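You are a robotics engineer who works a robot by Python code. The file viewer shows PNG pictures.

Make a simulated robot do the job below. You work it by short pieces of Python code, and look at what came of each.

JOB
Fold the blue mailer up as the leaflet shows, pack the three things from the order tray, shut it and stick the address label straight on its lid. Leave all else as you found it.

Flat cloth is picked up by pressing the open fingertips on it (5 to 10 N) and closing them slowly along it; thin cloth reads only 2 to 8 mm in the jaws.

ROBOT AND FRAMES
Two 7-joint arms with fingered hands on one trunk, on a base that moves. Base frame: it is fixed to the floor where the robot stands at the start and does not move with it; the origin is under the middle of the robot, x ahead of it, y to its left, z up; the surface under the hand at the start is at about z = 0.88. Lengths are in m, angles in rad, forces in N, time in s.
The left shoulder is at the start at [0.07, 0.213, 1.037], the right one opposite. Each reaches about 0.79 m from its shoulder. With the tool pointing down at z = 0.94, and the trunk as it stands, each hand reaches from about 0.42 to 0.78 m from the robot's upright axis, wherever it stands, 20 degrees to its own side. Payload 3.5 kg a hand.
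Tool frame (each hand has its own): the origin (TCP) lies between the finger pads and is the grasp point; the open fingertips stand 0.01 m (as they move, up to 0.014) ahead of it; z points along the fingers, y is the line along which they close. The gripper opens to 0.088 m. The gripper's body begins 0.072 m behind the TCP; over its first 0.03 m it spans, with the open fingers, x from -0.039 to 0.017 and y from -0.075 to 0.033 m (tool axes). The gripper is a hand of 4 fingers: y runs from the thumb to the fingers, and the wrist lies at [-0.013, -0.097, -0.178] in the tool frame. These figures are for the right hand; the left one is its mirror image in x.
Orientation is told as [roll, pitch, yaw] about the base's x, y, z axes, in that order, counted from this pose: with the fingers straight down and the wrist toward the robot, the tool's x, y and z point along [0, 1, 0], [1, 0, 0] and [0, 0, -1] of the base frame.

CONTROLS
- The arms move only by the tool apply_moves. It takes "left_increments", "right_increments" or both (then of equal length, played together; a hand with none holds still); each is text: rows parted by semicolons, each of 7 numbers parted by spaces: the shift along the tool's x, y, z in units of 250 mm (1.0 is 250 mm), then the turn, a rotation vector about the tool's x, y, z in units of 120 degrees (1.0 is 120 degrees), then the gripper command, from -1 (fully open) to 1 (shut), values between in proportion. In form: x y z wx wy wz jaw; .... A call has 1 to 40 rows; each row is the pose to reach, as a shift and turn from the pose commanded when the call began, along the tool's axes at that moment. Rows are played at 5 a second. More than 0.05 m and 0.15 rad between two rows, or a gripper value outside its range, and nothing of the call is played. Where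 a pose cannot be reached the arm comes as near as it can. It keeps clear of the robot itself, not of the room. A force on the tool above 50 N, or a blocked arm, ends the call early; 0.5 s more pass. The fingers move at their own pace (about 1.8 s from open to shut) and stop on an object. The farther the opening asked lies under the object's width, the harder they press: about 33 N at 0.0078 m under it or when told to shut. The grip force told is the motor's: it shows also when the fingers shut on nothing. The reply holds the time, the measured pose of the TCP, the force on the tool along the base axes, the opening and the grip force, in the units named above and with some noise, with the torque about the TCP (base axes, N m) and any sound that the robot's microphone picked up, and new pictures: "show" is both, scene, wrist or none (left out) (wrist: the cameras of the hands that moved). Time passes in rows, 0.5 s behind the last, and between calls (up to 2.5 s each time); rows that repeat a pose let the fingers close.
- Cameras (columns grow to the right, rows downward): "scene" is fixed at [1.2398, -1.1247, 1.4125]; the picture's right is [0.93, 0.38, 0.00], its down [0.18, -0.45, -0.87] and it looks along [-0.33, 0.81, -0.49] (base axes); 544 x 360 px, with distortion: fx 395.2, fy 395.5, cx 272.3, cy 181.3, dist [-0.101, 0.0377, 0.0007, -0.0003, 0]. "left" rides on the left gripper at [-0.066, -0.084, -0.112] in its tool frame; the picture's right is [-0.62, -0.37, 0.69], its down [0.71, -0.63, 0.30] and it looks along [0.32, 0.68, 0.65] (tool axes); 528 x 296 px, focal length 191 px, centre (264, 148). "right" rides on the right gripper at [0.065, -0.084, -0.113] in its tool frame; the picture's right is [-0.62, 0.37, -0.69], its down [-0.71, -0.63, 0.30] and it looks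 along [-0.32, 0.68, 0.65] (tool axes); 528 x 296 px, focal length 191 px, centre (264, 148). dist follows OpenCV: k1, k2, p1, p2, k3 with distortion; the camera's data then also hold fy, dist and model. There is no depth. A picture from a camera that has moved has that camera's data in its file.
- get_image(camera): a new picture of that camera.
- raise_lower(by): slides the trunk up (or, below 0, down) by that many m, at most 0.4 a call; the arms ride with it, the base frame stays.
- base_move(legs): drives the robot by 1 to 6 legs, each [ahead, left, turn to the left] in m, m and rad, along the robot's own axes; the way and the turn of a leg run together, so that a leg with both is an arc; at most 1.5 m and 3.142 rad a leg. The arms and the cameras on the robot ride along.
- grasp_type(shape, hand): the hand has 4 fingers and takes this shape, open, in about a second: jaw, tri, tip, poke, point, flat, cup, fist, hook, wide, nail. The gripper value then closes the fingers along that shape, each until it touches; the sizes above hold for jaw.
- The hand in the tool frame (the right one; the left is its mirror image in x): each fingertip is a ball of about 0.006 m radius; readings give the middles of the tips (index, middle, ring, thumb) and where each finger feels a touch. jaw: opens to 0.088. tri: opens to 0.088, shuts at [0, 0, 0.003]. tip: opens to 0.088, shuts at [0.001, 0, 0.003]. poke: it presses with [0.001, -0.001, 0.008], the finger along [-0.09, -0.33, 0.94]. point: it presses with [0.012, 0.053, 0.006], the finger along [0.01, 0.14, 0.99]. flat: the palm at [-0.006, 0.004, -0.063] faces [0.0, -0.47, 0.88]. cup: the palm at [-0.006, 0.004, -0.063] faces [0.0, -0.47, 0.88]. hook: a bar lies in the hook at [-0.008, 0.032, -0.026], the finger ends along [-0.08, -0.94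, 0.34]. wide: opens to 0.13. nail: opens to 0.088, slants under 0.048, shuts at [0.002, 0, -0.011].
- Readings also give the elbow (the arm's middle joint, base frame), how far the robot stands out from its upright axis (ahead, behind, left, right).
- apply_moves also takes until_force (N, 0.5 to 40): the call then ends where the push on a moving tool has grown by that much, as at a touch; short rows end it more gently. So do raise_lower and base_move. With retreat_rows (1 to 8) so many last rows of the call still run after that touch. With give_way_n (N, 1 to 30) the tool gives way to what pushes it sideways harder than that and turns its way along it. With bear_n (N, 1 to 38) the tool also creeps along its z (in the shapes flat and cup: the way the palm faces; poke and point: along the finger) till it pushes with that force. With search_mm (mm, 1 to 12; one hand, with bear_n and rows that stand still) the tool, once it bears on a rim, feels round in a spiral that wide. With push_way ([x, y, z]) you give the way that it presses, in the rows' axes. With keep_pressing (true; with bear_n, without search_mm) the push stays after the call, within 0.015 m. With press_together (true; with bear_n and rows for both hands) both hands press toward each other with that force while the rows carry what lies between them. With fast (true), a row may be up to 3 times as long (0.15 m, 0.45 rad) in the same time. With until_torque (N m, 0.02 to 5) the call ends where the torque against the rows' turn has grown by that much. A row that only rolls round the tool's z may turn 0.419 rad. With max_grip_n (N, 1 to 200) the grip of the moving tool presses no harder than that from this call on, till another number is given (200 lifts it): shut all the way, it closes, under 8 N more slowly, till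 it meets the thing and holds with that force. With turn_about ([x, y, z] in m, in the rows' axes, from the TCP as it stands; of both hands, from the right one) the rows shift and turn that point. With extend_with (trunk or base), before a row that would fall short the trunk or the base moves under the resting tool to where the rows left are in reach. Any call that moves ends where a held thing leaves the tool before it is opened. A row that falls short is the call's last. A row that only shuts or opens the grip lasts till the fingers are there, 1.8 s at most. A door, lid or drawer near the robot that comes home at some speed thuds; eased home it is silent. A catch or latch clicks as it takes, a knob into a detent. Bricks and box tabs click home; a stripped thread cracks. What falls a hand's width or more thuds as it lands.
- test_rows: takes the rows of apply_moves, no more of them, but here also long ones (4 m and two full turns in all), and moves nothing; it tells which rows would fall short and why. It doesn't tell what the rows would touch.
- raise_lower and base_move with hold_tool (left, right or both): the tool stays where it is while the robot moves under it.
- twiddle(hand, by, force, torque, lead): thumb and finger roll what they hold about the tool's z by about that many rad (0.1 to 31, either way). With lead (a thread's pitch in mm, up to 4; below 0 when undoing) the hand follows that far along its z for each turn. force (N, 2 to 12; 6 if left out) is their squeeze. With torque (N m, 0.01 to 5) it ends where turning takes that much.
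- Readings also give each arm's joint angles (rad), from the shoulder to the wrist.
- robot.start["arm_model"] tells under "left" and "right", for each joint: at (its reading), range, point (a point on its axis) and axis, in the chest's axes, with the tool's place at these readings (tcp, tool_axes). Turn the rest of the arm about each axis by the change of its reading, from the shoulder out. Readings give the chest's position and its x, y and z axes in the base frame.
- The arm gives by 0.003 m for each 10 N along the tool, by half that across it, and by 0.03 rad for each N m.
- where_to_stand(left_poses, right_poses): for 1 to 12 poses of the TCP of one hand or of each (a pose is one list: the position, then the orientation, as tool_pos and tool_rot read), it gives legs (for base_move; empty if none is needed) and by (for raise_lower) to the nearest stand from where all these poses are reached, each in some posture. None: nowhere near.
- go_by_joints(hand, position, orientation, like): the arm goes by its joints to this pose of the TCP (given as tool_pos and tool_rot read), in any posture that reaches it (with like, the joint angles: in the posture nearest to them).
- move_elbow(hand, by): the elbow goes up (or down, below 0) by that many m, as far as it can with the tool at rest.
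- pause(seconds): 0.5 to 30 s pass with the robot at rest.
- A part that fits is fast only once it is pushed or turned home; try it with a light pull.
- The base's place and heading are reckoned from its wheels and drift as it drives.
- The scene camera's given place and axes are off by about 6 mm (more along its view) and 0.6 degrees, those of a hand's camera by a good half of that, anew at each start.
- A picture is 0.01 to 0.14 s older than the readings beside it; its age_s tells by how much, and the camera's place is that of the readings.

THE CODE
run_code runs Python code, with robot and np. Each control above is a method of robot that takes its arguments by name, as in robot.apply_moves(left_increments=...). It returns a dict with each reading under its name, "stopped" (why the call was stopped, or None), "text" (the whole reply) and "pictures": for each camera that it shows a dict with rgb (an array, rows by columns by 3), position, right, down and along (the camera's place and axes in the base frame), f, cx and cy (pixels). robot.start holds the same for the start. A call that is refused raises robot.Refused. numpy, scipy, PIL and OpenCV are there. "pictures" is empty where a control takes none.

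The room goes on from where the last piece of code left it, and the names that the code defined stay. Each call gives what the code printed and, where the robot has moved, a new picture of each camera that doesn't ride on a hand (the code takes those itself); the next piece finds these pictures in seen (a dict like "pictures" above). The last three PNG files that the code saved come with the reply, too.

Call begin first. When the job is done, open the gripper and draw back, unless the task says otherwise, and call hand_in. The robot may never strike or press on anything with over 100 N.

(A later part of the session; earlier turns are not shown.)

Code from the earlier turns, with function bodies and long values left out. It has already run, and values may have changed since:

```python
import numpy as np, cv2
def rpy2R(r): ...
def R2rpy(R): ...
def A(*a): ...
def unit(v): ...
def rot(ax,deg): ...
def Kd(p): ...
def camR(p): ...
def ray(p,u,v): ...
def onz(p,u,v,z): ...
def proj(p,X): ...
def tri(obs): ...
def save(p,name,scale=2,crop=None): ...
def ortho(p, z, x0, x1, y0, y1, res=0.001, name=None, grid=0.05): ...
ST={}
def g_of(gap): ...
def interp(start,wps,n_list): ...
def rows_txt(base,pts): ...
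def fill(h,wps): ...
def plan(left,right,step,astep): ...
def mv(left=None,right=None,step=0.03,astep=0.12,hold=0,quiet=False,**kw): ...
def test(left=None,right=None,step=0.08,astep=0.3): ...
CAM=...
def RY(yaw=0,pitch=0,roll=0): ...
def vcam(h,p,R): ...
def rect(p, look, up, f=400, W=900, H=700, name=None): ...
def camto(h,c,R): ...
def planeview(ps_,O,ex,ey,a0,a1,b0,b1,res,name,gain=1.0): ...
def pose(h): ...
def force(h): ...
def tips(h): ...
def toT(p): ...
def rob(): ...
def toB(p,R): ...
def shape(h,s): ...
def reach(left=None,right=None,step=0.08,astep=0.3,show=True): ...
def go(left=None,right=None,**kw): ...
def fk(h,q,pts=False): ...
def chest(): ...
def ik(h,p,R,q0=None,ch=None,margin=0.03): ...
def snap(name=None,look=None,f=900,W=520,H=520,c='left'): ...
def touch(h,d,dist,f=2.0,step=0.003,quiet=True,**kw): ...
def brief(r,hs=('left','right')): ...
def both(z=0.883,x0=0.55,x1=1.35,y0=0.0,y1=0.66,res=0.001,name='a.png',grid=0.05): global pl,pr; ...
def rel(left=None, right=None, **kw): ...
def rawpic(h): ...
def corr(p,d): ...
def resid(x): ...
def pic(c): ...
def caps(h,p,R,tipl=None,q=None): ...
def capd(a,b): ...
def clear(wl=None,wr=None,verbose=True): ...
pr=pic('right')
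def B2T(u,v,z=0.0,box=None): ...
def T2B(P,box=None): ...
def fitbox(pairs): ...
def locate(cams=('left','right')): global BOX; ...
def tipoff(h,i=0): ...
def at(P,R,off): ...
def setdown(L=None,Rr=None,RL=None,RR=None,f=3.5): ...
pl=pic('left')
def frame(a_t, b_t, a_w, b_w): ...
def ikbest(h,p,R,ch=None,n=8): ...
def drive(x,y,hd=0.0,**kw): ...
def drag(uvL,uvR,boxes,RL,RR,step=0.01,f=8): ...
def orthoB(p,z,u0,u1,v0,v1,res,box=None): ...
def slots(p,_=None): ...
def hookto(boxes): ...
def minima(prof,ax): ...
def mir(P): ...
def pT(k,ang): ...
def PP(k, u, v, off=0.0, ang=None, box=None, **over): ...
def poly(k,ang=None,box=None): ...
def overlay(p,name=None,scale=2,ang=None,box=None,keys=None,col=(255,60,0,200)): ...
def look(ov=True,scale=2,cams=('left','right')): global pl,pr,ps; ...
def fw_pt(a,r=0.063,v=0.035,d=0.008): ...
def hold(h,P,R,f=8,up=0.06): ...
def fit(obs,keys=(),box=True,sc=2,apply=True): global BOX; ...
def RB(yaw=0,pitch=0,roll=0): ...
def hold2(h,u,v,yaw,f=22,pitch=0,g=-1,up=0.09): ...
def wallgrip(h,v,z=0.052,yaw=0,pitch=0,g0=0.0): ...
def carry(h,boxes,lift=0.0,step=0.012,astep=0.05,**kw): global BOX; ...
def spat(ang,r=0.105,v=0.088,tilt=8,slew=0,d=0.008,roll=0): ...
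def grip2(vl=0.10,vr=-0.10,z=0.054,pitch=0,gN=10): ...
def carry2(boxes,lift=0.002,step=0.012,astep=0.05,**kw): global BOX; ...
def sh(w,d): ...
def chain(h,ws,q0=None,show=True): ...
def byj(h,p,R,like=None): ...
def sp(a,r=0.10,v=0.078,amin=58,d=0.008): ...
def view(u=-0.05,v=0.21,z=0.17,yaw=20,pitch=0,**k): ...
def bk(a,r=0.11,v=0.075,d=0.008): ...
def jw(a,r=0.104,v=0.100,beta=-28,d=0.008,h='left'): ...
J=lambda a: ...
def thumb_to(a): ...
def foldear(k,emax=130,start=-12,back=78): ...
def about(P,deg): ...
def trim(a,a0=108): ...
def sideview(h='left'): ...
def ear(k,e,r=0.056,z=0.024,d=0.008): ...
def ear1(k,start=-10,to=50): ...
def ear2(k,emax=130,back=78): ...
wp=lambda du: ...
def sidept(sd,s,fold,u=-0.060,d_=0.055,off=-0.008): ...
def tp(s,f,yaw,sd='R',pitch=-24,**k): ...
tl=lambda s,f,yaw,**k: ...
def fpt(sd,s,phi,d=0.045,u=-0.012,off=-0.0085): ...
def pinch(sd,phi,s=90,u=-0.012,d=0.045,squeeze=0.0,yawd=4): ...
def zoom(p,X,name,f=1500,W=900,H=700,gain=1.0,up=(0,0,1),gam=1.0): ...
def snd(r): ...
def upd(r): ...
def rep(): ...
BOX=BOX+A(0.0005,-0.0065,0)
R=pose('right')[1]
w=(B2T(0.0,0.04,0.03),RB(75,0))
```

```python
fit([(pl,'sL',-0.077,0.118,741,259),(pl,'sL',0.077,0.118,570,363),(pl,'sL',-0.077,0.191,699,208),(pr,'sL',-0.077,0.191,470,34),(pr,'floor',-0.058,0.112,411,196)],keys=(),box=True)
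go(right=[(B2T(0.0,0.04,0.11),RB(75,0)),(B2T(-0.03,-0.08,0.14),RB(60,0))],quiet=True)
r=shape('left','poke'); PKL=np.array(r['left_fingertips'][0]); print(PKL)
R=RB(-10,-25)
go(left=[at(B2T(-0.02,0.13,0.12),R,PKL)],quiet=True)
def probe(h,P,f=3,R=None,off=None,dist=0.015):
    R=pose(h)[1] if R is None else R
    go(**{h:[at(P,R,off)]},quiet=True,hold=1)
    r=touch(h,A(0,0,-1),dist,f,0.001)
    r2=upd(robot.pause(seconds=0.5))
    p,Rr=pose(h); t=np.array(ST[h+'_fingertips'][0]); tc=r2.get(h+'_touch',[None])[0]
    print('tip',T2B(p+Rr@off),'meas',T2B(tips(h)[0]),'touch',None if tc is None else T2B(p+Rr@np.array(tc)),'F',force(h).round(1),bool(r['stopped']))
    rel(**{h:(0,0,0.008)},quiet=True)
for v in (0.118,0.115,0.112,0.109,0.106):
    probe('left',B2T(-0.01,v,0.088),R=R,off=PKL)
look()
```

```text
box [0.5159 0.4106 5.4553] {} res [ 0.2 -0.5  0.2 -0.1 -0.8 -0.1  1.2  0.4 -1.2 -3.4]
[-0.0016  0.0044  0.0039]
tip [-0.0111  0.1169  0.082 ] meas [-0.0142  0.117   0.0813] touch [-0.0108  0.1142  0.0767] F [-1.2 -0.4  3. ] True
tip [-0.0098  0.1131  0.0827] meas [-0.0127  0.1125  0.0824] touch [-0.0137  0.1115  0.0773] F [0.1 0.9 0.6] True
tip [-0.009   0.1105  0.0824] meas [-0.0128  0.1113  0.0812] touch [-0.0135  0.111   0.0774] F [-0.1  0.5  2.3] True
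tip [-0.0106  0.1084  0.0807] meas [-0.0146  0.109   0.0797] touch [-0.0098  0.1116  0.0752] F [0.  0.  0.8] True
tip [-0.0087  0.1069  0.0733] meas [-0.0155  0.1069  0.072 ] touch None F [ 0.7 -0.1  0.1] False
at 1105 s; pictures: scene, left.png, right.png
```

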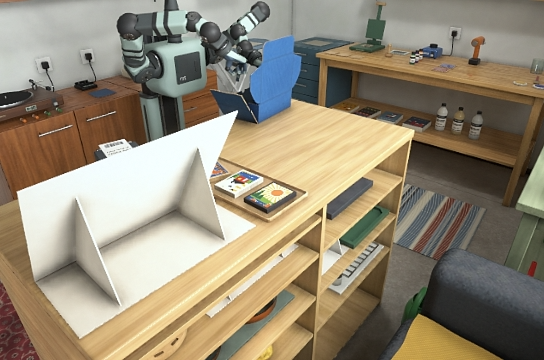

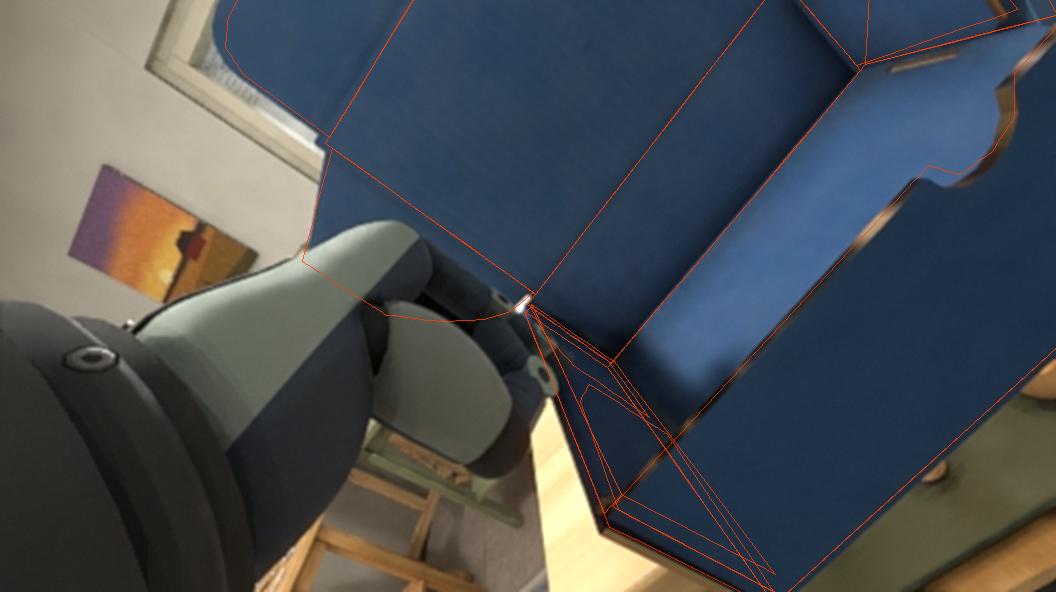

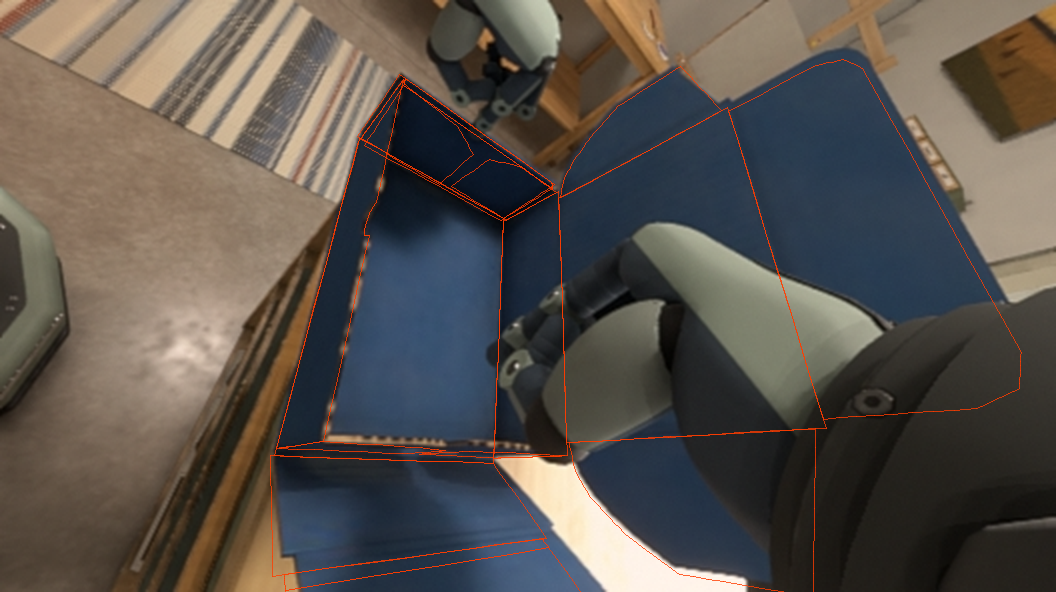

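```python
R=RB(-10,-25)
rel(left=(0,0,0.008),quiet=True)
probe('left',B2T(-0.005,0.1135,0.088),R=R,off=PKL)
touch('left',A(0,0,-1),0.012,3,0.001)
for f in (10,20,30):
    r=rel(left=(0,0,0),hold=8,bear_n=f,push_way=list(R.T@A(0,0,-1)),keep_pressing=True)
    p,Rr=pose('left'); print(f,T2B(tips('left')[0]),T2B(p+Rr@np.array(r['left_touch'][0])))
look(ov=False)
q=zoom(pl,B2T(-0.07,0.113,0.06),'a.png',f=1600,gain=2.2,gam=0.8)
```

```text
tip [-0.0055  0.1112  0.0809] meas [-0.0104  0.1116  0.0804] touch [-0.0089  0.1151  0.0773] F [-0.4 -1.2  1.1] True
t=1115.0 stop=None
  left p=[0.496  0.5237 0.9332] rpy=[  0.5 -25.1  -4.7] F=[1.8 0.  7. ] gap=0.0000 g=0.0
  | left_touch: [-, [0.0137, 0.0013, -0.0251], [0.0195, -0.0046, -0.0281], [-0.0015, -0.0452, -0.044]]
Traceback (most recent call last):
  File "code138", line 7, in <module>
    p,Rr=pose('left'); print(f,T2B(tips('left')[0]),T2B(p+Rr@np.array(r['left_touch'][0])))
                                                          ~~^~~~~~~~~~~~~~~~~~~~~~~~~~~~~
ValueError: matmul: Input operand 1 does not have enough dimensions (has 0, gufunc core with signature (n?,k),(k,m?)->(n?,m?) requires 1)
at 1115 s; pictures: scene
```

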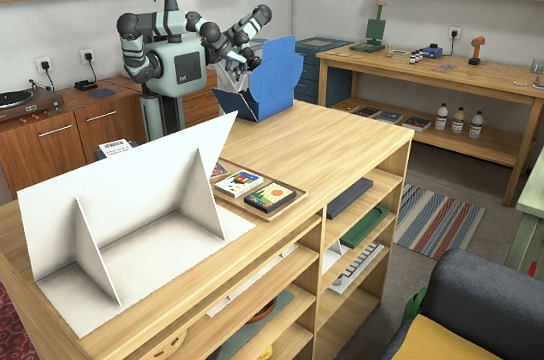

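```python
r=rel(left=(0,0,0.05),step=0.008,hold=2)
look()
q=zoom(pr,B2T(-0.0,0.113,0.03),'a.png',f=1600,gain=2.2,gam=0.8)
```

```text
t=1116.9 stop=None
  left p=[0.4945 0.5244 0.98  ] rpy=[  0.2 -24.8  -4.9] F=[-0.1  0.5  0.3] gap=0.0000 g=0.0
at 1117 s; pictures: scene, left.png, right.png, a.png
```

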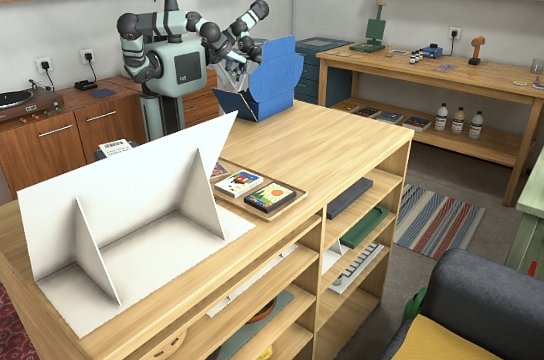

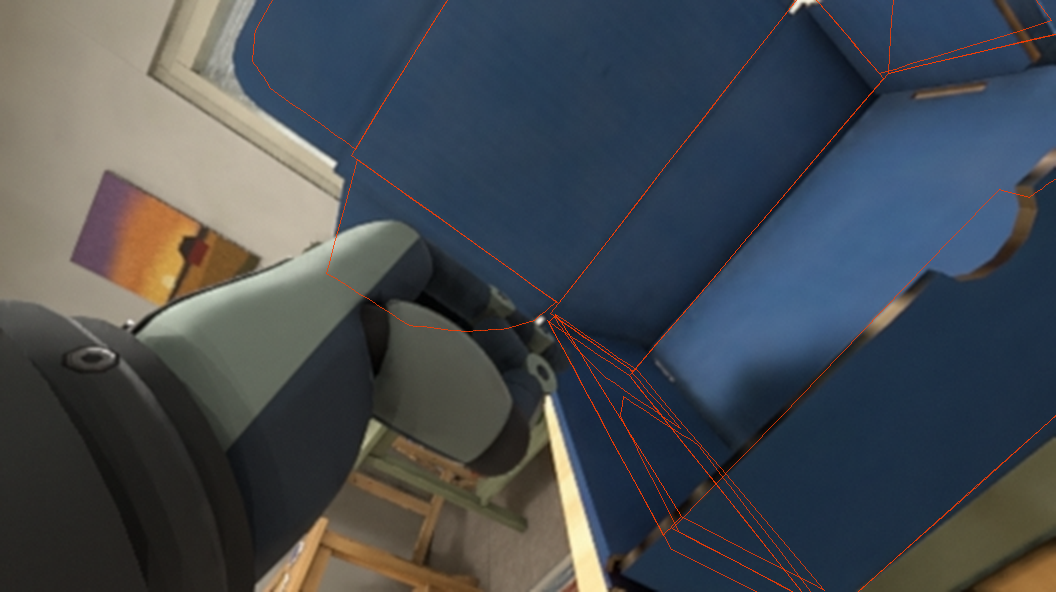

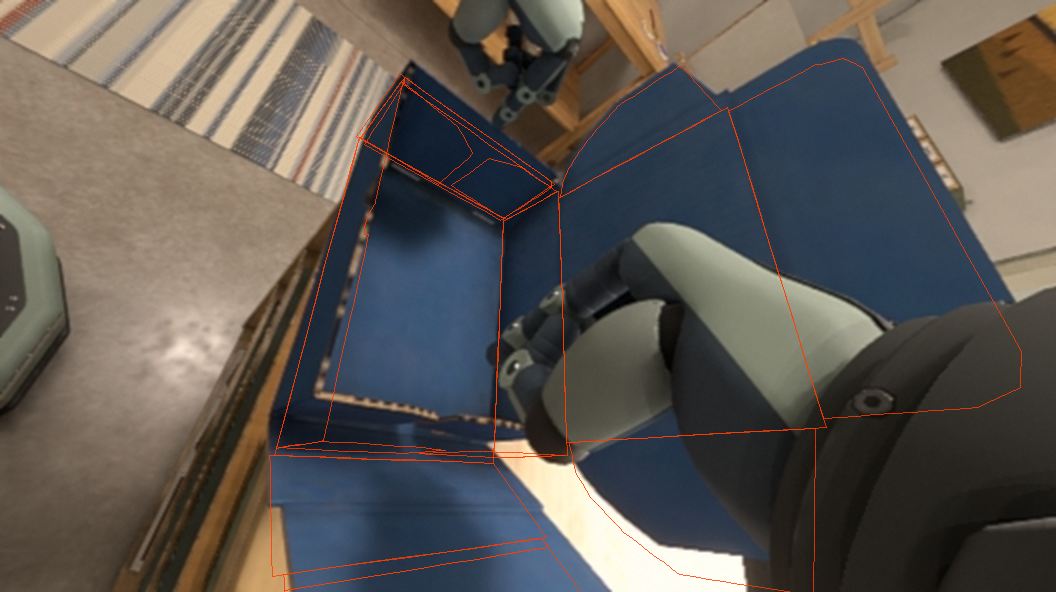

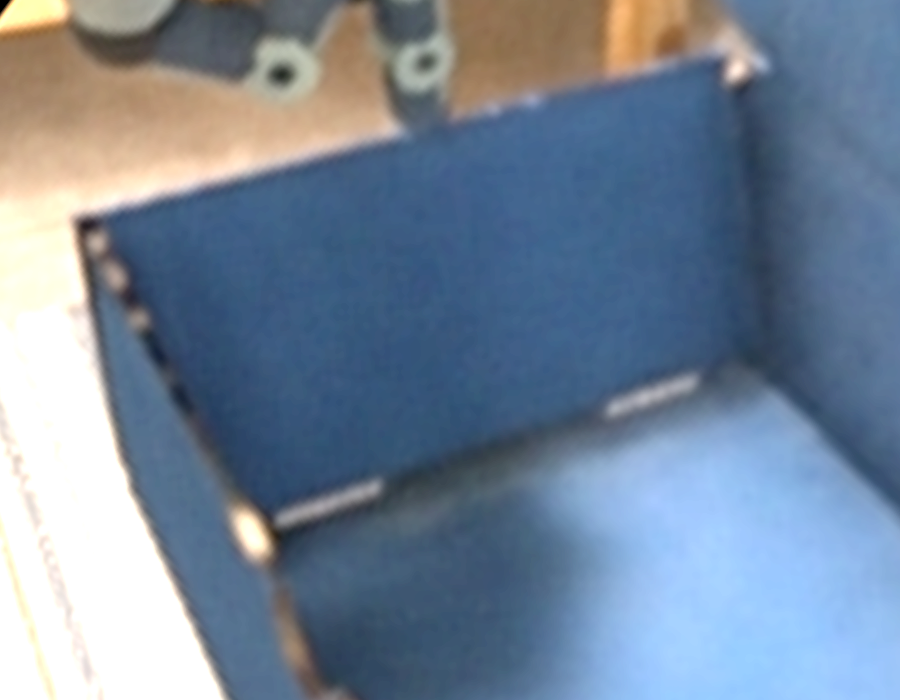

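```python
fit([(pr,'sL',-0.077,0.191,411,60),(pr,'F',-0.149,-0.1143,318,394),(pl,'floor',0.04,-0.112,950,91),(pl,'floor',0.077,-0.115,876,92),(pl,'F',-0.149,0.011,932,272)],keys=(),box=True)
go(left=[(B2T(-0.03,0.19,0.14),RB(-10,-30))],quiet=True)
for pit in (-60,-50):
    R=RB(0,pit); P=B2T(-0.165,0.113,0.082)-R@CAM['left'][0]; print(T2B(P)); clear((P,R),None); print(reach(left=[(P,R)]))
```

```text
box [0.5126 0.4271 2.8932] {} res [-1.2 -0.7 -0.2 -2.  -0.5 -0.6  1.7  1.7 -0.3 -2.3]
[-0.026   0.179   0.0987]
left ik err 0.0034 q [ 1.27  0.89  2.07  2.48  1.44  1.61 -0.45] lowest 0.048 fore
right ik err 0.0000 q [ 2.46  0.52  0.93  1.52  0.61 -0.78 -1.3 ] lowest 0.176 th1
hand-hand [(np.float64(0.217), 'cam', 'f0a'), (np.float64(0.218), 'cam', 'f0b'), (np.float64(0.229), 'cam', 'f1a')]
left hand would fall short: row 2 (row 2: joint 4 at its end (1 is at the shoulder); short by 0.015 m and 0.192 rad; another posture of the arm reaches the last pose; with extend_with the robot looks for a place from which the rows are in reach)
False
[-0.0252  0.179   0.0744]
left ik err 0.0015 q [ 1.21  1.04  2.05  2.48  0.77  1.43 -1.04] lowest 0.048 fore
right ik err 0.0000 q [ 2.46  0.52  0.93  1.52  0.61 -0.78 -1.3 ] lowest 0.176 th1
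hand-hand [(np.float64(0.217), 'cam', 'f0a'), (np.float64(0.218), 'cam', 'f0b'), (np.float64(0.229), 'palm1', 'f0a')]
left hand would fall short: row 2 (row 2: joint 4, 5 at its end (1 is at the shoulder); short by 0.013 m and 0.07 rad; another posture of the arm reaches the last pose; with extend_with the robot looks for a place from which the rows are in reach)
False
at 1118 s; pictures: scene
```

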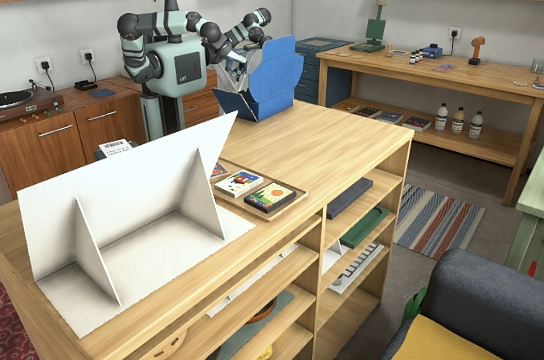

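```python
def camsearch(h,C,T,ok,yaws,pits,rolls=(0,),n=6):
    out=[]
    for y in yaws:
        for pt in pits:
            for ro in rolls:
                R=RB(y,pt,ro); P=C-R@CAM[h][0]; vc=vcam(h,P,R); uv=proj(vc,T)[0]
                if not(30<uv[0]<498 and 20<uv[1]<276): continue
                if not ok(T2B(P)): continue
                q,e=ik(h,P,R,margin=0.08)
                if e<0.002: out.append((np.abs(q-np.array(ST[h+'_joint angles'])).max().round(2),y,pt,ro,uv.round(),T2B(P).round(3)))
    for o in sorted(out,key=lambda o:o[0])[:n]: print(o)
camsearch('left',B2T(-0.15,0.113,0.085),B2T(-0.075,0.113,0.075),lambda p:p[2]>0.1 or p[1]>0.15,(-40,-20,0,20,40),(-70,-55,-40,-25,-10),(-20,0,20),10)
```

```text
(np.float64(0.33), -20, -25, 20, array([270., 106.]), array([-0.011,  0.169,  0.046]))
(np.float64(0.37), -20, -10, 20, array([224.,  88.]), array([-0.024,  0.174,  0.018]))
(np.float64(0.38), 0, -10, 0, array([231.,  33.]), array([-0.048,  0.179, -0.011]))
(np.float64(0.47), 0, -25, 0, array([276.,  72.]), array([-0.027,  0.179,  0.019]))
(np.float64(0.6), -20, -40, 20, array([314., 126.]), array([-0.005,  0.167,  0.076]))
(np.float64(0.75), 0, -40, 0, array([317., 107.]), array([-0.014,  0.179,  0.053]))
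(np.float64(0.8), 0, -25, 20, array([298.,  33.]), array([-0.039,  0.213,  0.046]))
(np.float64(0.94), -20, -55, 20, array([360., 153.]), array([-0.007,  0.168,  0.106]))
(np.float64(1.01), 0, -55, 0, array([359., 143.]), array([-0.01 ,  0.179,  0.09 ]))
(np.float64(1.1), 20, -25, -20, array([310.,  57.]), array([-0.036,  0.18 ,  0.005]))
at 1118 s; pictures: none, as the robot has not moved
```

```python
R=RB(-20,-32,20); P=B2T(-0.15,0.113,0.083)-R@CAM['left'][0]; print(T2B(P)); clear((P,R),None)
r=go(left=[(P+A(0,0.03,0.08),R),(P+A(0,0.02,0.0),R),(P,R)],hold=3,step=0.02)
look(ov=False,cams=('left',))
q=zoom(pl,B2T(-0.075,0.11,0.07),'a.png',f=2000,gain=2.2,gam=0.8); print(T2B(pl['position']))
```

```text
[-0.0076  0.1679  0.0574]
left ik err 0.0000 q [ 2.3   0.68  1.    2.33  1.13  0.9  -0.32] lowest 0.056 cam
right ik err 0.0000 q [ 2.46  0.52  0.93  1.52  0.61 -0.78 -1.3 ] lowest 0.176 th1
hand-hand [(np.float64(0.198), 'palm1', 'f0a'), (np.float64(0.199), 'palm1', 'f0b'), (np.float64(0.204), 'f0a', 'f0a')]
t=1120.8 stop=None
  left p=[0.4961 0.5923 0.9368] rpy=[ 19.8 -32.2 -17.1] F=[-0.4 -0.1 -0.2] gap=0.0000 g=0.1
[-0.1493  0.1145  0.0843]
at 1121 s; pictures: scene, left.png, a.png
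```

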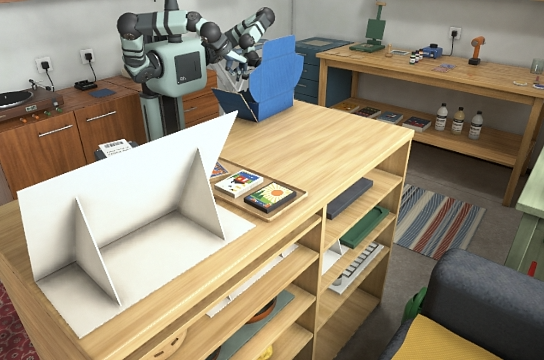

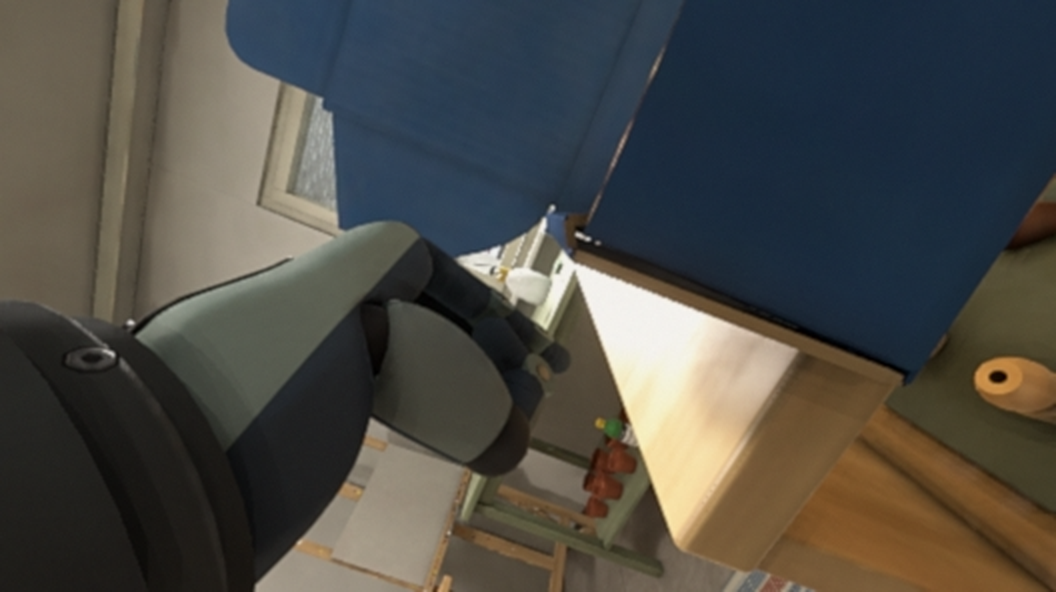

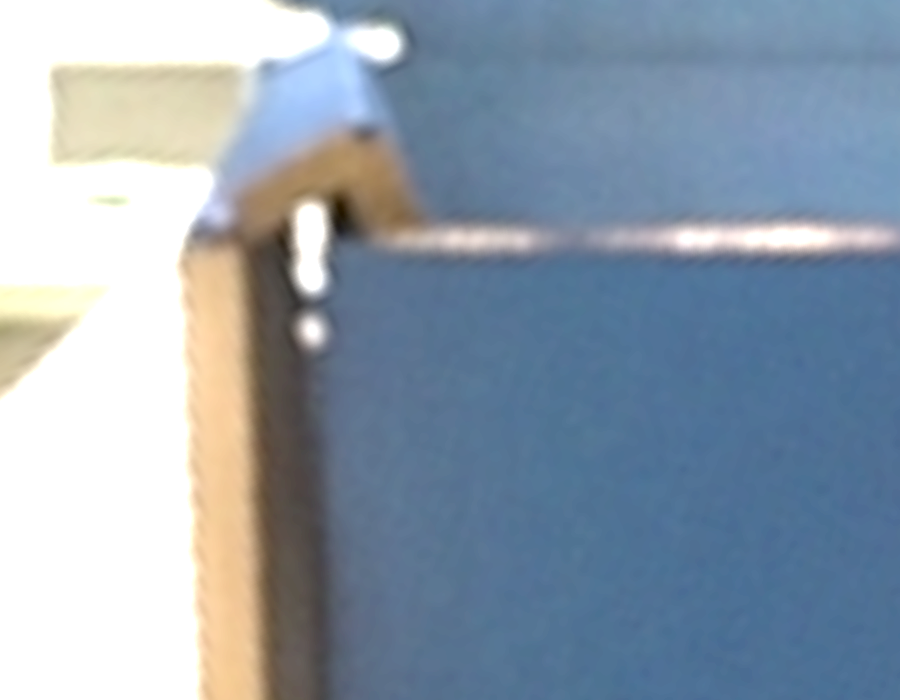

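```python
go(left=[(pose('left')[0]+A(0,0.02,0.09),pose('left')[1]),(B2T(-0.04,0.21,0.16),RB(-50,0))],quiet=True)
camsearch('right',B2T(-0.05,-0.100,0.125),B2T(-0.04,-0.112,0.0),lambda p:p[2]>0.012 and p[0]<0.04,(50,60,70,80),(-10,0,10,20),(-20,-10,0,10,20),14)
```

```text
(np.float64(0.38), 70, 0, 0, array([ 72., 272.]), array([ 0.04 , -0.043,  0.012]))
(np.float64(0.39), 80, 0, 0, array([ 62., 276.]), array([ 0.029, -0.029,  0.012]))
at 1124 s; pictures: scene
```

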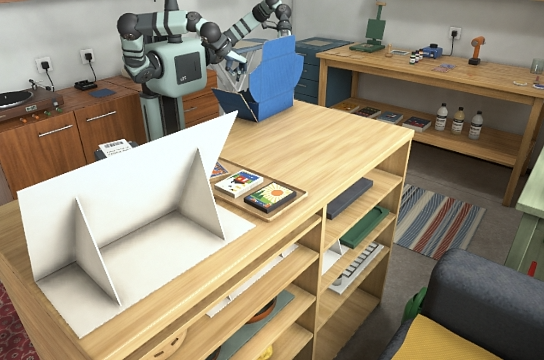

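```python
R=RB(70,0); P=B2T(0.033,-0.043,0.020)
r=go(right=[(B2T(0.02,-0.043,0.11),R),(P,R)],hold=3,step=0.02)
ims=[pic('right') for i in range(4)]
pr=dict(ims[-1]); pr['rgb']=np.mean([p['rgb'].astype(float) for p in ims],0).astype(np.uint8)
overlay(pr,'right.png')
q=zoom(pr,B2T(-0.035,-0.112,0.0),'a.png',f=1800,gain=2.0,gam=0.8,up=(1,0,0)); print(T2B(pr['position']))
```

```text
t=1126.5 stop=None
  right p=[0.5485 0.3879 0.9003] rpy=[ 0.1  0.  72.6] F=[-0.9  0.1 -1. ] gap=0.0005 g=0.2
[-0.054  -0.1018  0.1341]
at 1126 s; pictures: scene, right.png, a.png
```

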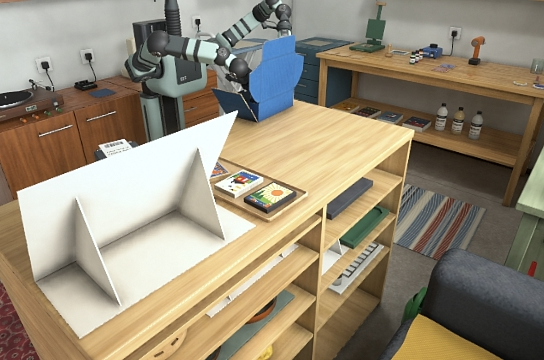

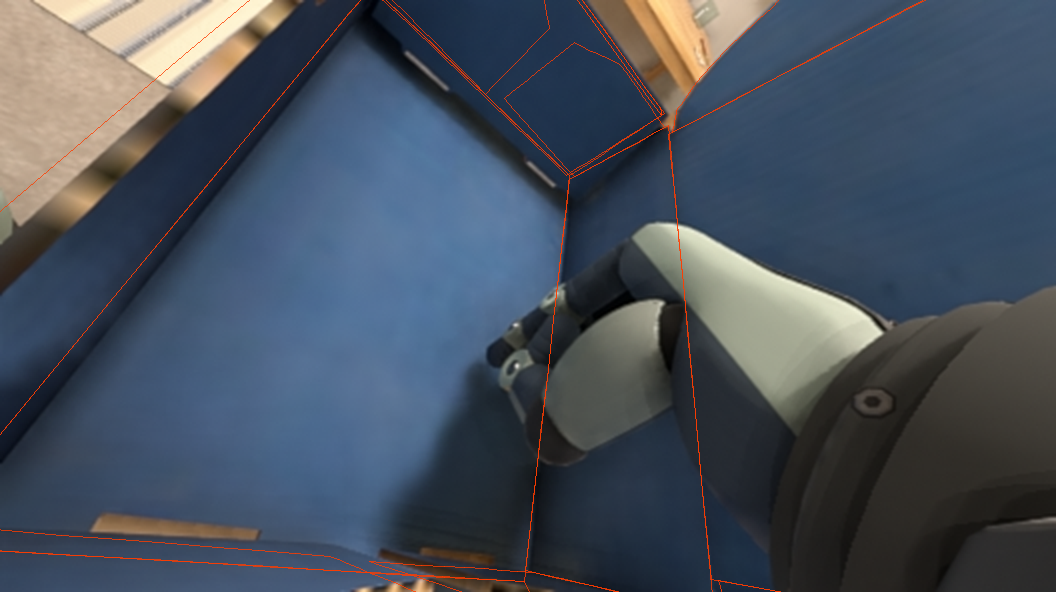

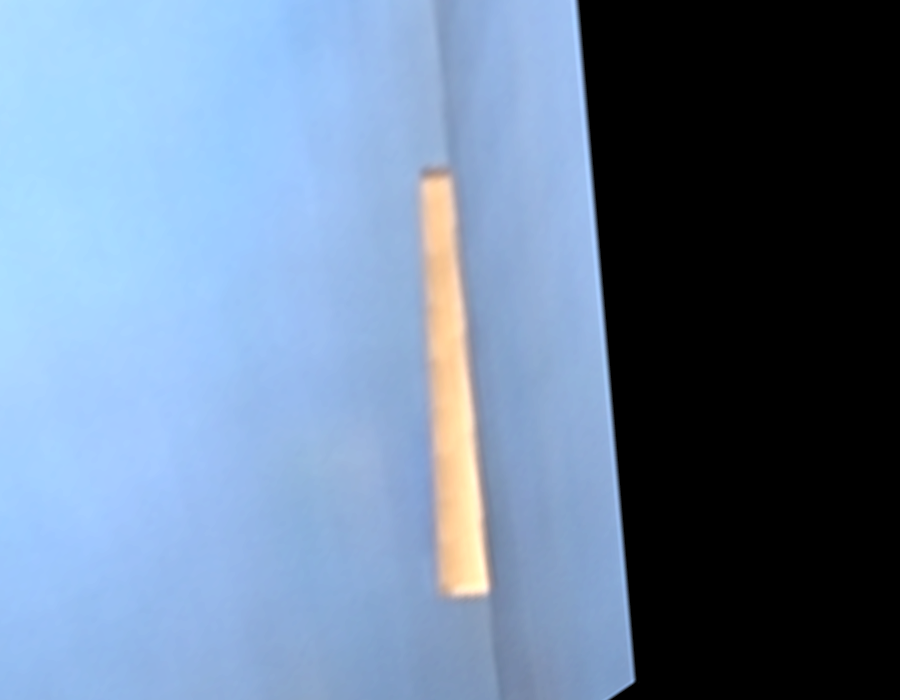

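```python
go(right=[(B2T(0.02,-0.043,0.11),RB(70,0)),(B2T(-0.04,-0.09,0.15),RB(55,0))],quiet=True,hold=2)
shape('left','jaw')
look()
```

```text
at 1130 s; pictures: scene, left.png, right.png
```

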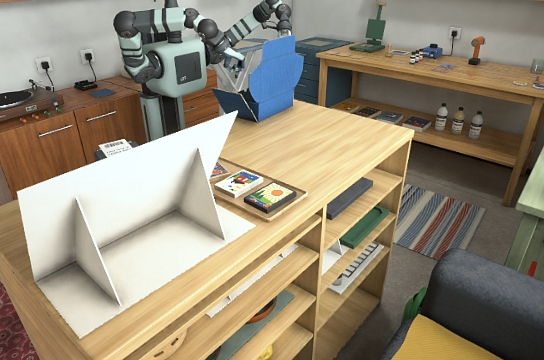

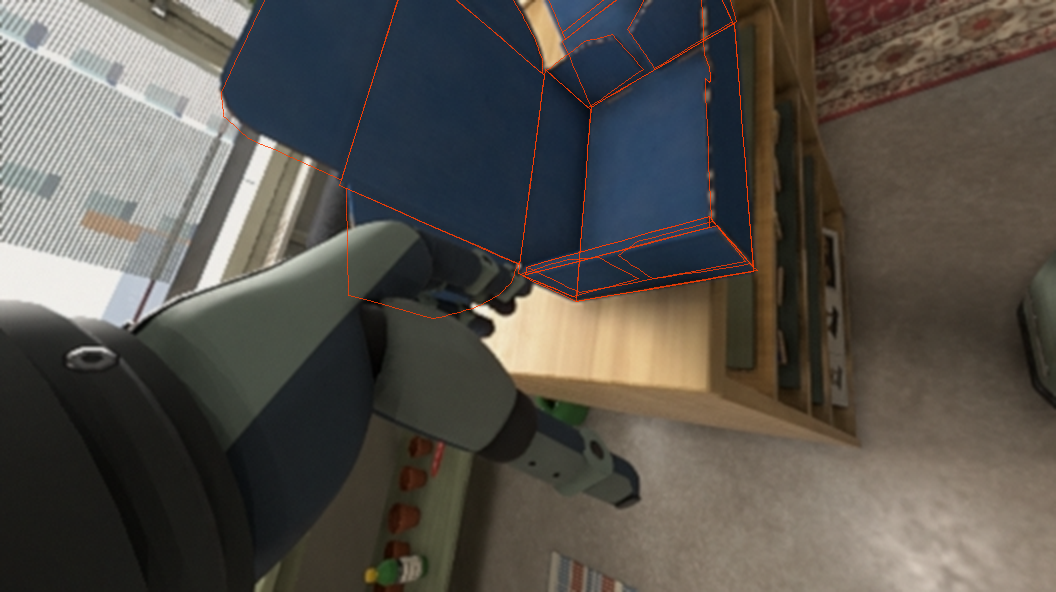

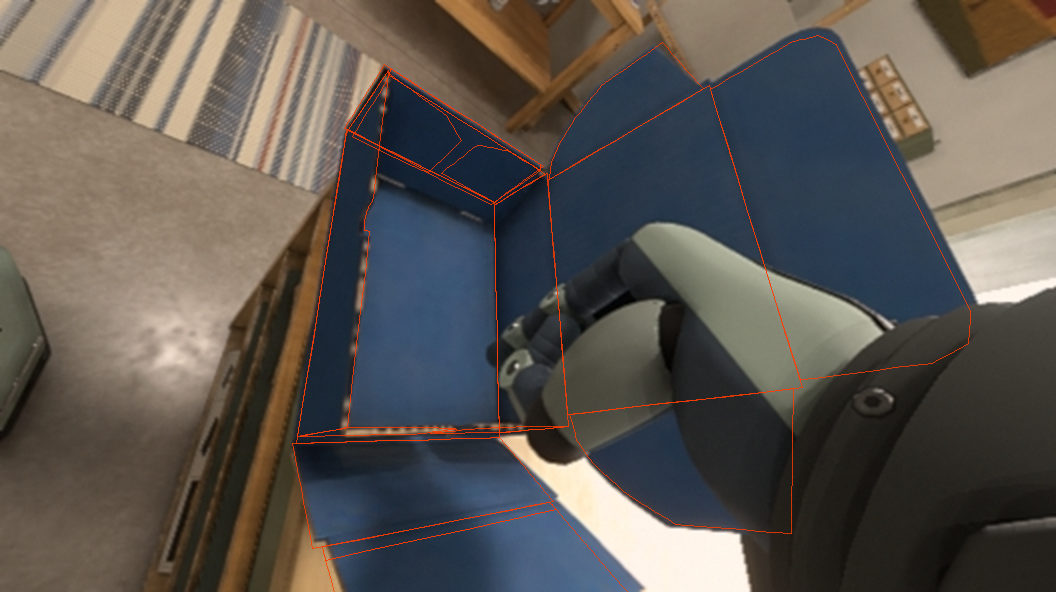

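```python
R=RB(-89,0)
go(left=[(B2T(0.0,0.16,0.12),R,g_of(0.05)),(B2T(0.0,0.101,0.105),R,g_of(0.05))],quiet=True)
r=go(left=[(B2T(0.0,0.101,0.024),R,g_of(0.05))],step=0.01,until_force=4)
r=go(left=[(B2T(0.0,0.1055,0.024),R,g_of(0.030)),(B2T(0.0,0.112,0.024),R,g_of(0.016))],step=0.002,hold=2)
print([T2B(t).round(4) for t in tips('left')])
r=mv(left=[(None,None,1.0)],hold=4,max_grip_n=7)
print([T2B(t).round(4) for t in tips('left')])
p0=pose('left')[0].copy()
c=rob(); drive(c[0]+0.04,c[1],c[2])
BOX[:2]+=(pose('left')[0]-p0)[:2]; print(BOX)
look()
```

```text
t=1135.9 stop=None
  left p=[0.5076 0.5297 0.9056] rpy=[ -0.1  -0.2 -85.9] F=[ 0.4 -0.3 -0.1] gap=0.0502 g=0.1
t=1138.0 stop=None
  left p=[0.506  0.5387 0.9053] rpy=[  0.1   0.  -86.4] F=[-0.2  0.2  0. ] gap=0.0144 g=5.6
  | left_touch: [[-0.0051, 0.0059, 0.0013], [0.009, 0.0063, 0.0016], [0.0235, 0.0054, 0.0006], [-0.0014, -0.0031, 0.0]]
[array([-0.0058,  0.1019,  0.0224]), array([0.0081, 0.1011, 0.0222]), array([0.0235, 0.1024, 0.0239]), array([-0.0023,  0.1199,  0.0237])]
t=1139.5 stop=None
  left p=[0.506  0.5387 0.9053] rpy=[  0.1   0.1 -86.3] F=[ 0.3 -0.1 -0.8] gap=0.0083 g=7.0
  | left_touch: [[-0.0061, 0.0042, 0.0029], [0.0088, 0.0045, 0.0024], [0.0234, 0.0042, 0.0003], [0.0003, -0.0056, 0.0022]]
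[array([-0.0064,  0.1041,  0.021 ]), array([0.0089, 0.1032, 0.0223]), array([0.0227, 0.1023, 0.0244]), array([-0.0005,  0.1217,  0.0224])]
drive None [ 0.0041  0.4198 -0.619 ]
[0.5535 0.4264 2.8932]
at 1141 s; pictures: scene, left.png, right.png
```

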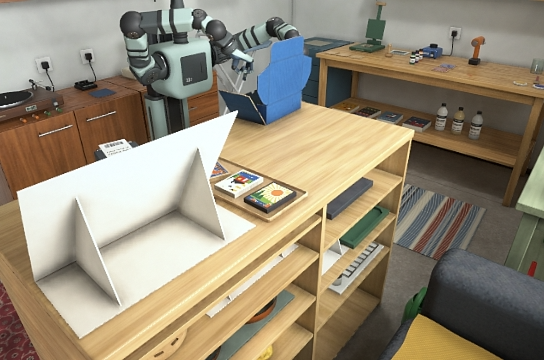

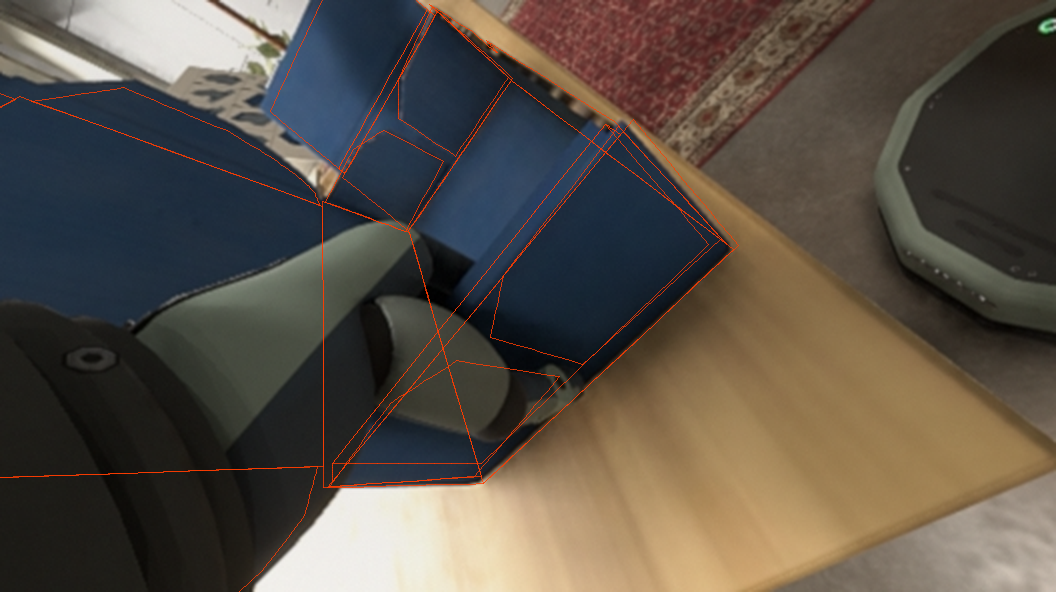

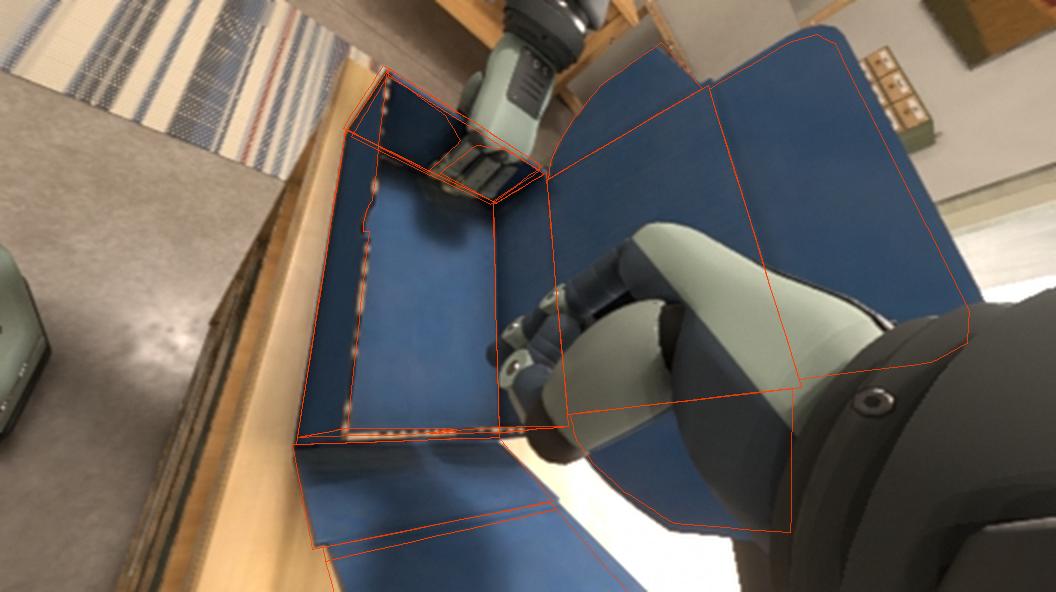

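```python
PKR=A(0.0017,0.004,0.004)
r=mv(left=[(None,None,g_of(0.026))],hold=4)
r=rel(left=(0,-0.004,0),hold=2,step=0.002)
print([T2B(t).round(4) for t in tips('left')])
R=RB(10,-25); w=at(B2T(-0.052,0.1095,0.095),R,PKR); clear(None,w)
go(right=[(B2T(-0.07,0.0,0.14),RB(25,-25)),sh(w,(-0.02,-0.04,0.015)),w],step=0.02,hold=2,quiet=True)
r=touch('right',A(0,0,-1),0.02,3,0.0015,quiet=False)
def tc(h,i=0):
    t=ST.get(h+'_touch') if h+'_touch' in r else None
    if t is None or t[i] is None: return None
    p,Rr=pose(h); return T2B(p+Rr@np.array(t[i])).round(4)
print(T2B(tips('right')[0]),tc('right'))
look(ov=False)
q=zoom(pr,B2T(-0.07,0.113,0.06),'a.png',f=1600,gain=2.2,gam=0.8)
```

```text
t=1142.9 stop=None
  left p=[0.5453 0.5376 0.9033] rpy=[  0.1   0.1 -86.5] F=[-0.4 -0.2 -0.1] gap=0.0270 g=0.0
t=1143.8 stop=None
  left p=[0.548  0.533  0.9039] rpy=[  0.1   0.1 -86.5] F=[ 1.5 -0.3  0.7] gap=0.0270 g=0.1
[array([-0.0057,  0.0878,  0.0196]), array([0.0092, 0.0883, 0.0193]), array([0.0232, 0.0882, 0.0226]), array([-0.0001,  0.1263,  0.0209])]
left ik err 0.0000 q [ 2.09  0.56  1.06  1.4   0.75 -0.8  -1.89] lowest 0.056 th1
right ik err 0.0000 q [ 2.51 -0.16  1.18  1.86  1.05  0.31  0.28] lowest 0.109 th1
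hand-hand [(np.float64(0.018), 'palm1', 'f0a'), (np.float64(0.019), 'palm1', 'f0b'), (np.float64(0.02), 'palm1', 'f1a')]
t=1150.3 stop=stopped in row 11 (right hand): FORCE; 
  right p=[0.4944 0.5305 0.9647] rpy=[  0.  -24.6  13.2] F=[-0.5 -1.4  0. ] gap=0.0005 g=0.1
  | right_touch: [[0.005, -0.0007, 0.0074], -, -, -]
[-0.0518  0.1095  0.0817] [-0.0522  0.1123  0.0767]
at 1150 s; pictures: scene, left.png, right.png, a.png
```

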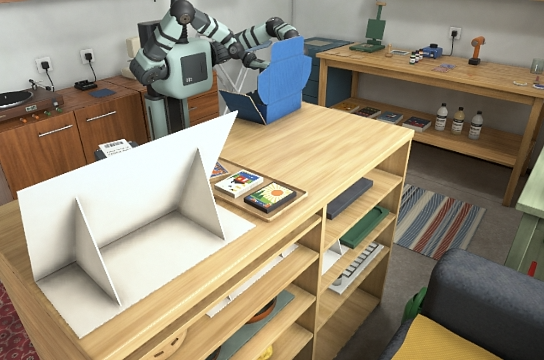

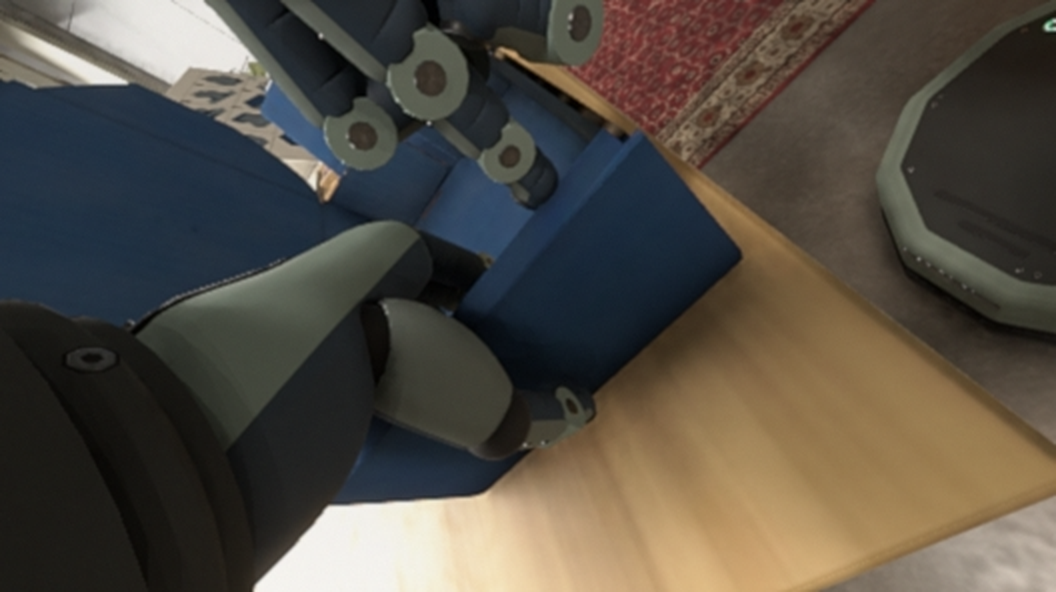

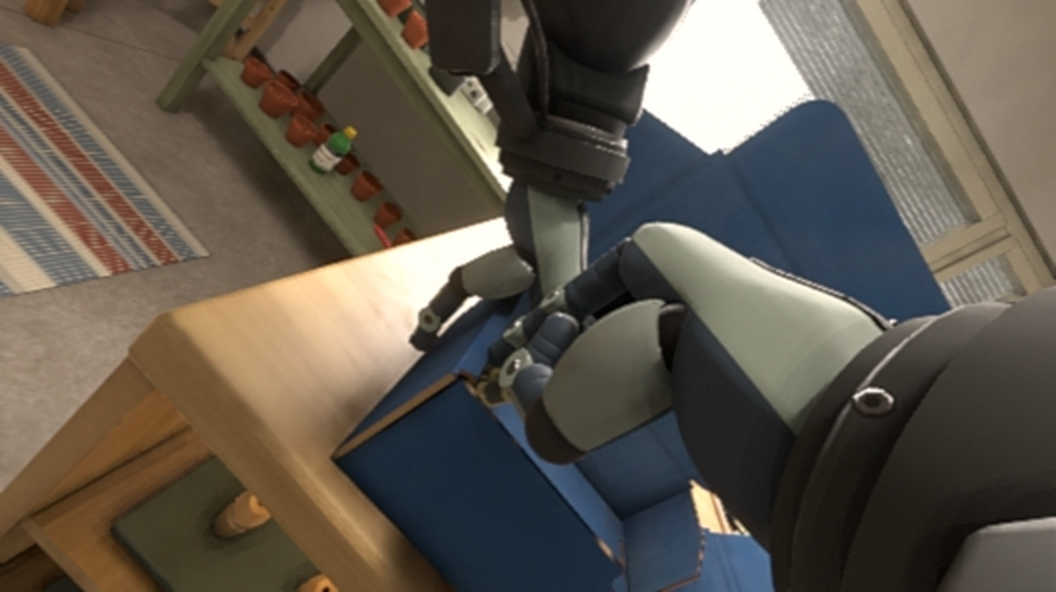

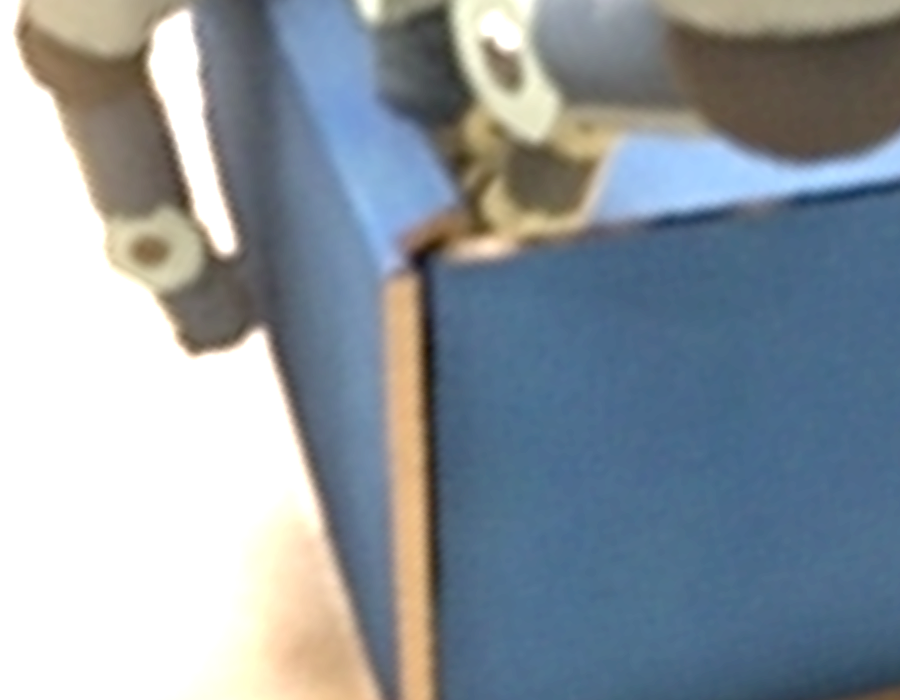

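```python
rel(right=(0,0.0015,0.003),quiet=True); touch('right',A(0,0,-1),0.008,3,0.001)
R=pose('right')[1]
r=rel(right=(0,0,0),hold=8,bear_n=12,push_way=list(R.T@A(0,0,-1)),keep_pressing=True)
print(T2B(tips('right')[0]),tc('right'))
def rp():
    print('L',[T2B(t).round(4)[1] for t in tips('left')],'touch',[None if tc('left',i) is None else tc('left',i)[1] for i in range(4)],force('left').round(1),ST['left_gripper_force'],'| R',T2B(pose('right')[0]).round(4),tc('right'),force('right').round(1))
for i in range(9):
    r=rel(left=(0,0.002,0),hold=1,quiet=True); rp()
    if force('left')[1]<-5: break
```

```text
t=1154.3 stop=None
  right p=[0.4924 0.5317 0.963 ] rpy=[  0.3 -25.3  12.7] F=[ 0.1 -2.2 11. ] gap=0.0005 g=0.0
  | right_touch: [[0.0042, 0.004, 0.0095], -, -, -]
[-0.0538  0.1107  0.08  ] [-0.0489  0.1137  0.0751]
L [np.float64(0.0903), np.float64(0.0908), np.float64(0.0907), np.float64(0.1288)] touch [None, None, None, None] [0.4 0.1 0.4] 0.1 | R [-0.0556  0.1084  0.0817] [-0.05    0.1129  0.0764] [ 1.4 -0.9 12.9]
L [np.float64(0.0915), np.float64(0.0921), np.float64(0.0919), np.float64(0.1301)] touch [None, None, None, None] [-0.1 -0.1  0.5] 0.1 | R [-0.0553  0.1083  0.0818] [-0.0501  0.113   0.0762] [ 1.8 -1.4 11.7]
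L [np.float64(0.0932), np.float64(0.0938), np.float64(0.0936), np.float64(0.1318)] touch [None, None, None, None] [-0.7 -0.1  0.7] 0.0 | R [-0.0563  0.1085  0.0816] [-0.0504  0.1135  0.0765] [-1.3 -2.3 10.8]
L [np.float64(0.096), np.float64(0.0942), np.float64(0.0964), np.float64(0.1345)] touch [np.float64(0.101), None, None, None] [ 0.9 -0.3 -0.9] 0.1 | R [-0.0554  0.1083  0.083 ] [-0.0484  0.1124  0.0776] [-2.2 -1.5 12.1]
L [np.float64(0.0946), np.float64(0.095), np.float64(0.0956), np.float64(0.1349)] touch [np.float64(0.1007), np.float64(0.1001), None, None] [ 1.  -2.   1.3] 0.0 | R [-0.0558  0.1084  0.0829] [-0.047   0.1137  0.0783] [-2.6 -1.5 11.7]
L [np.float64(0.0967), np.float64(0.0973), np.float64(0.0976), np.float64(0.137)] touch [np.float64(0.102), np.float64(0.1028), None, None] [ 0.6 -4.6  0.1] 0.1 | R [-0.0561  0.1086  0.0825] [-0.0479  0.1131  0.0771] [-2.7 -0.3 12.2]
L [np.float64(0.0998), np.float64(0.1003), np.float64(0.0993), np.float64(0.1387)] touch [np.float64(0.104), np.float64(0.1039), None, None] [ 0.8 -4.4  0.1] 0.0 | R [-0.0562  0.1089  0.0824] [-0.0472  0.1129  0.0767] [-3.4  0.5 12.4]
L [np.float64(0.1015), np.float64(0.1015), np.float64(0.1013), np.float64(0.1407)] touch [np.float64(0.1059), np.float64(0.1064), None, None] [ 1.9 -5.5  0. ] 0.0 | R [-0.0554  0.1107  0.0826] [-0.0478  0.1151  0.077 ] [-2.5  1.7 11.8]
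at 1162 s; pictures: scene
```

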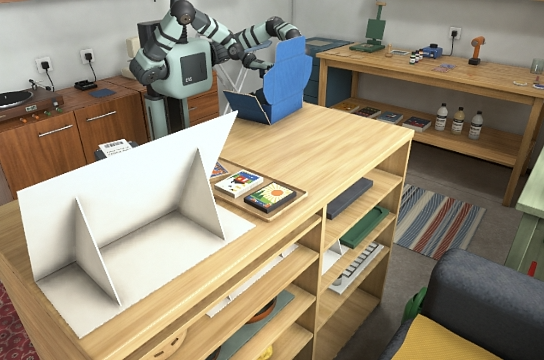

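```python
look()
q=zoom(pr,B2T(-0.07,0.113,0.06),'a.png',f=1600,gain=2.2,gam=0.8)
```

```text
at 1162 s; pictures: left.png, right.png, a.png
```

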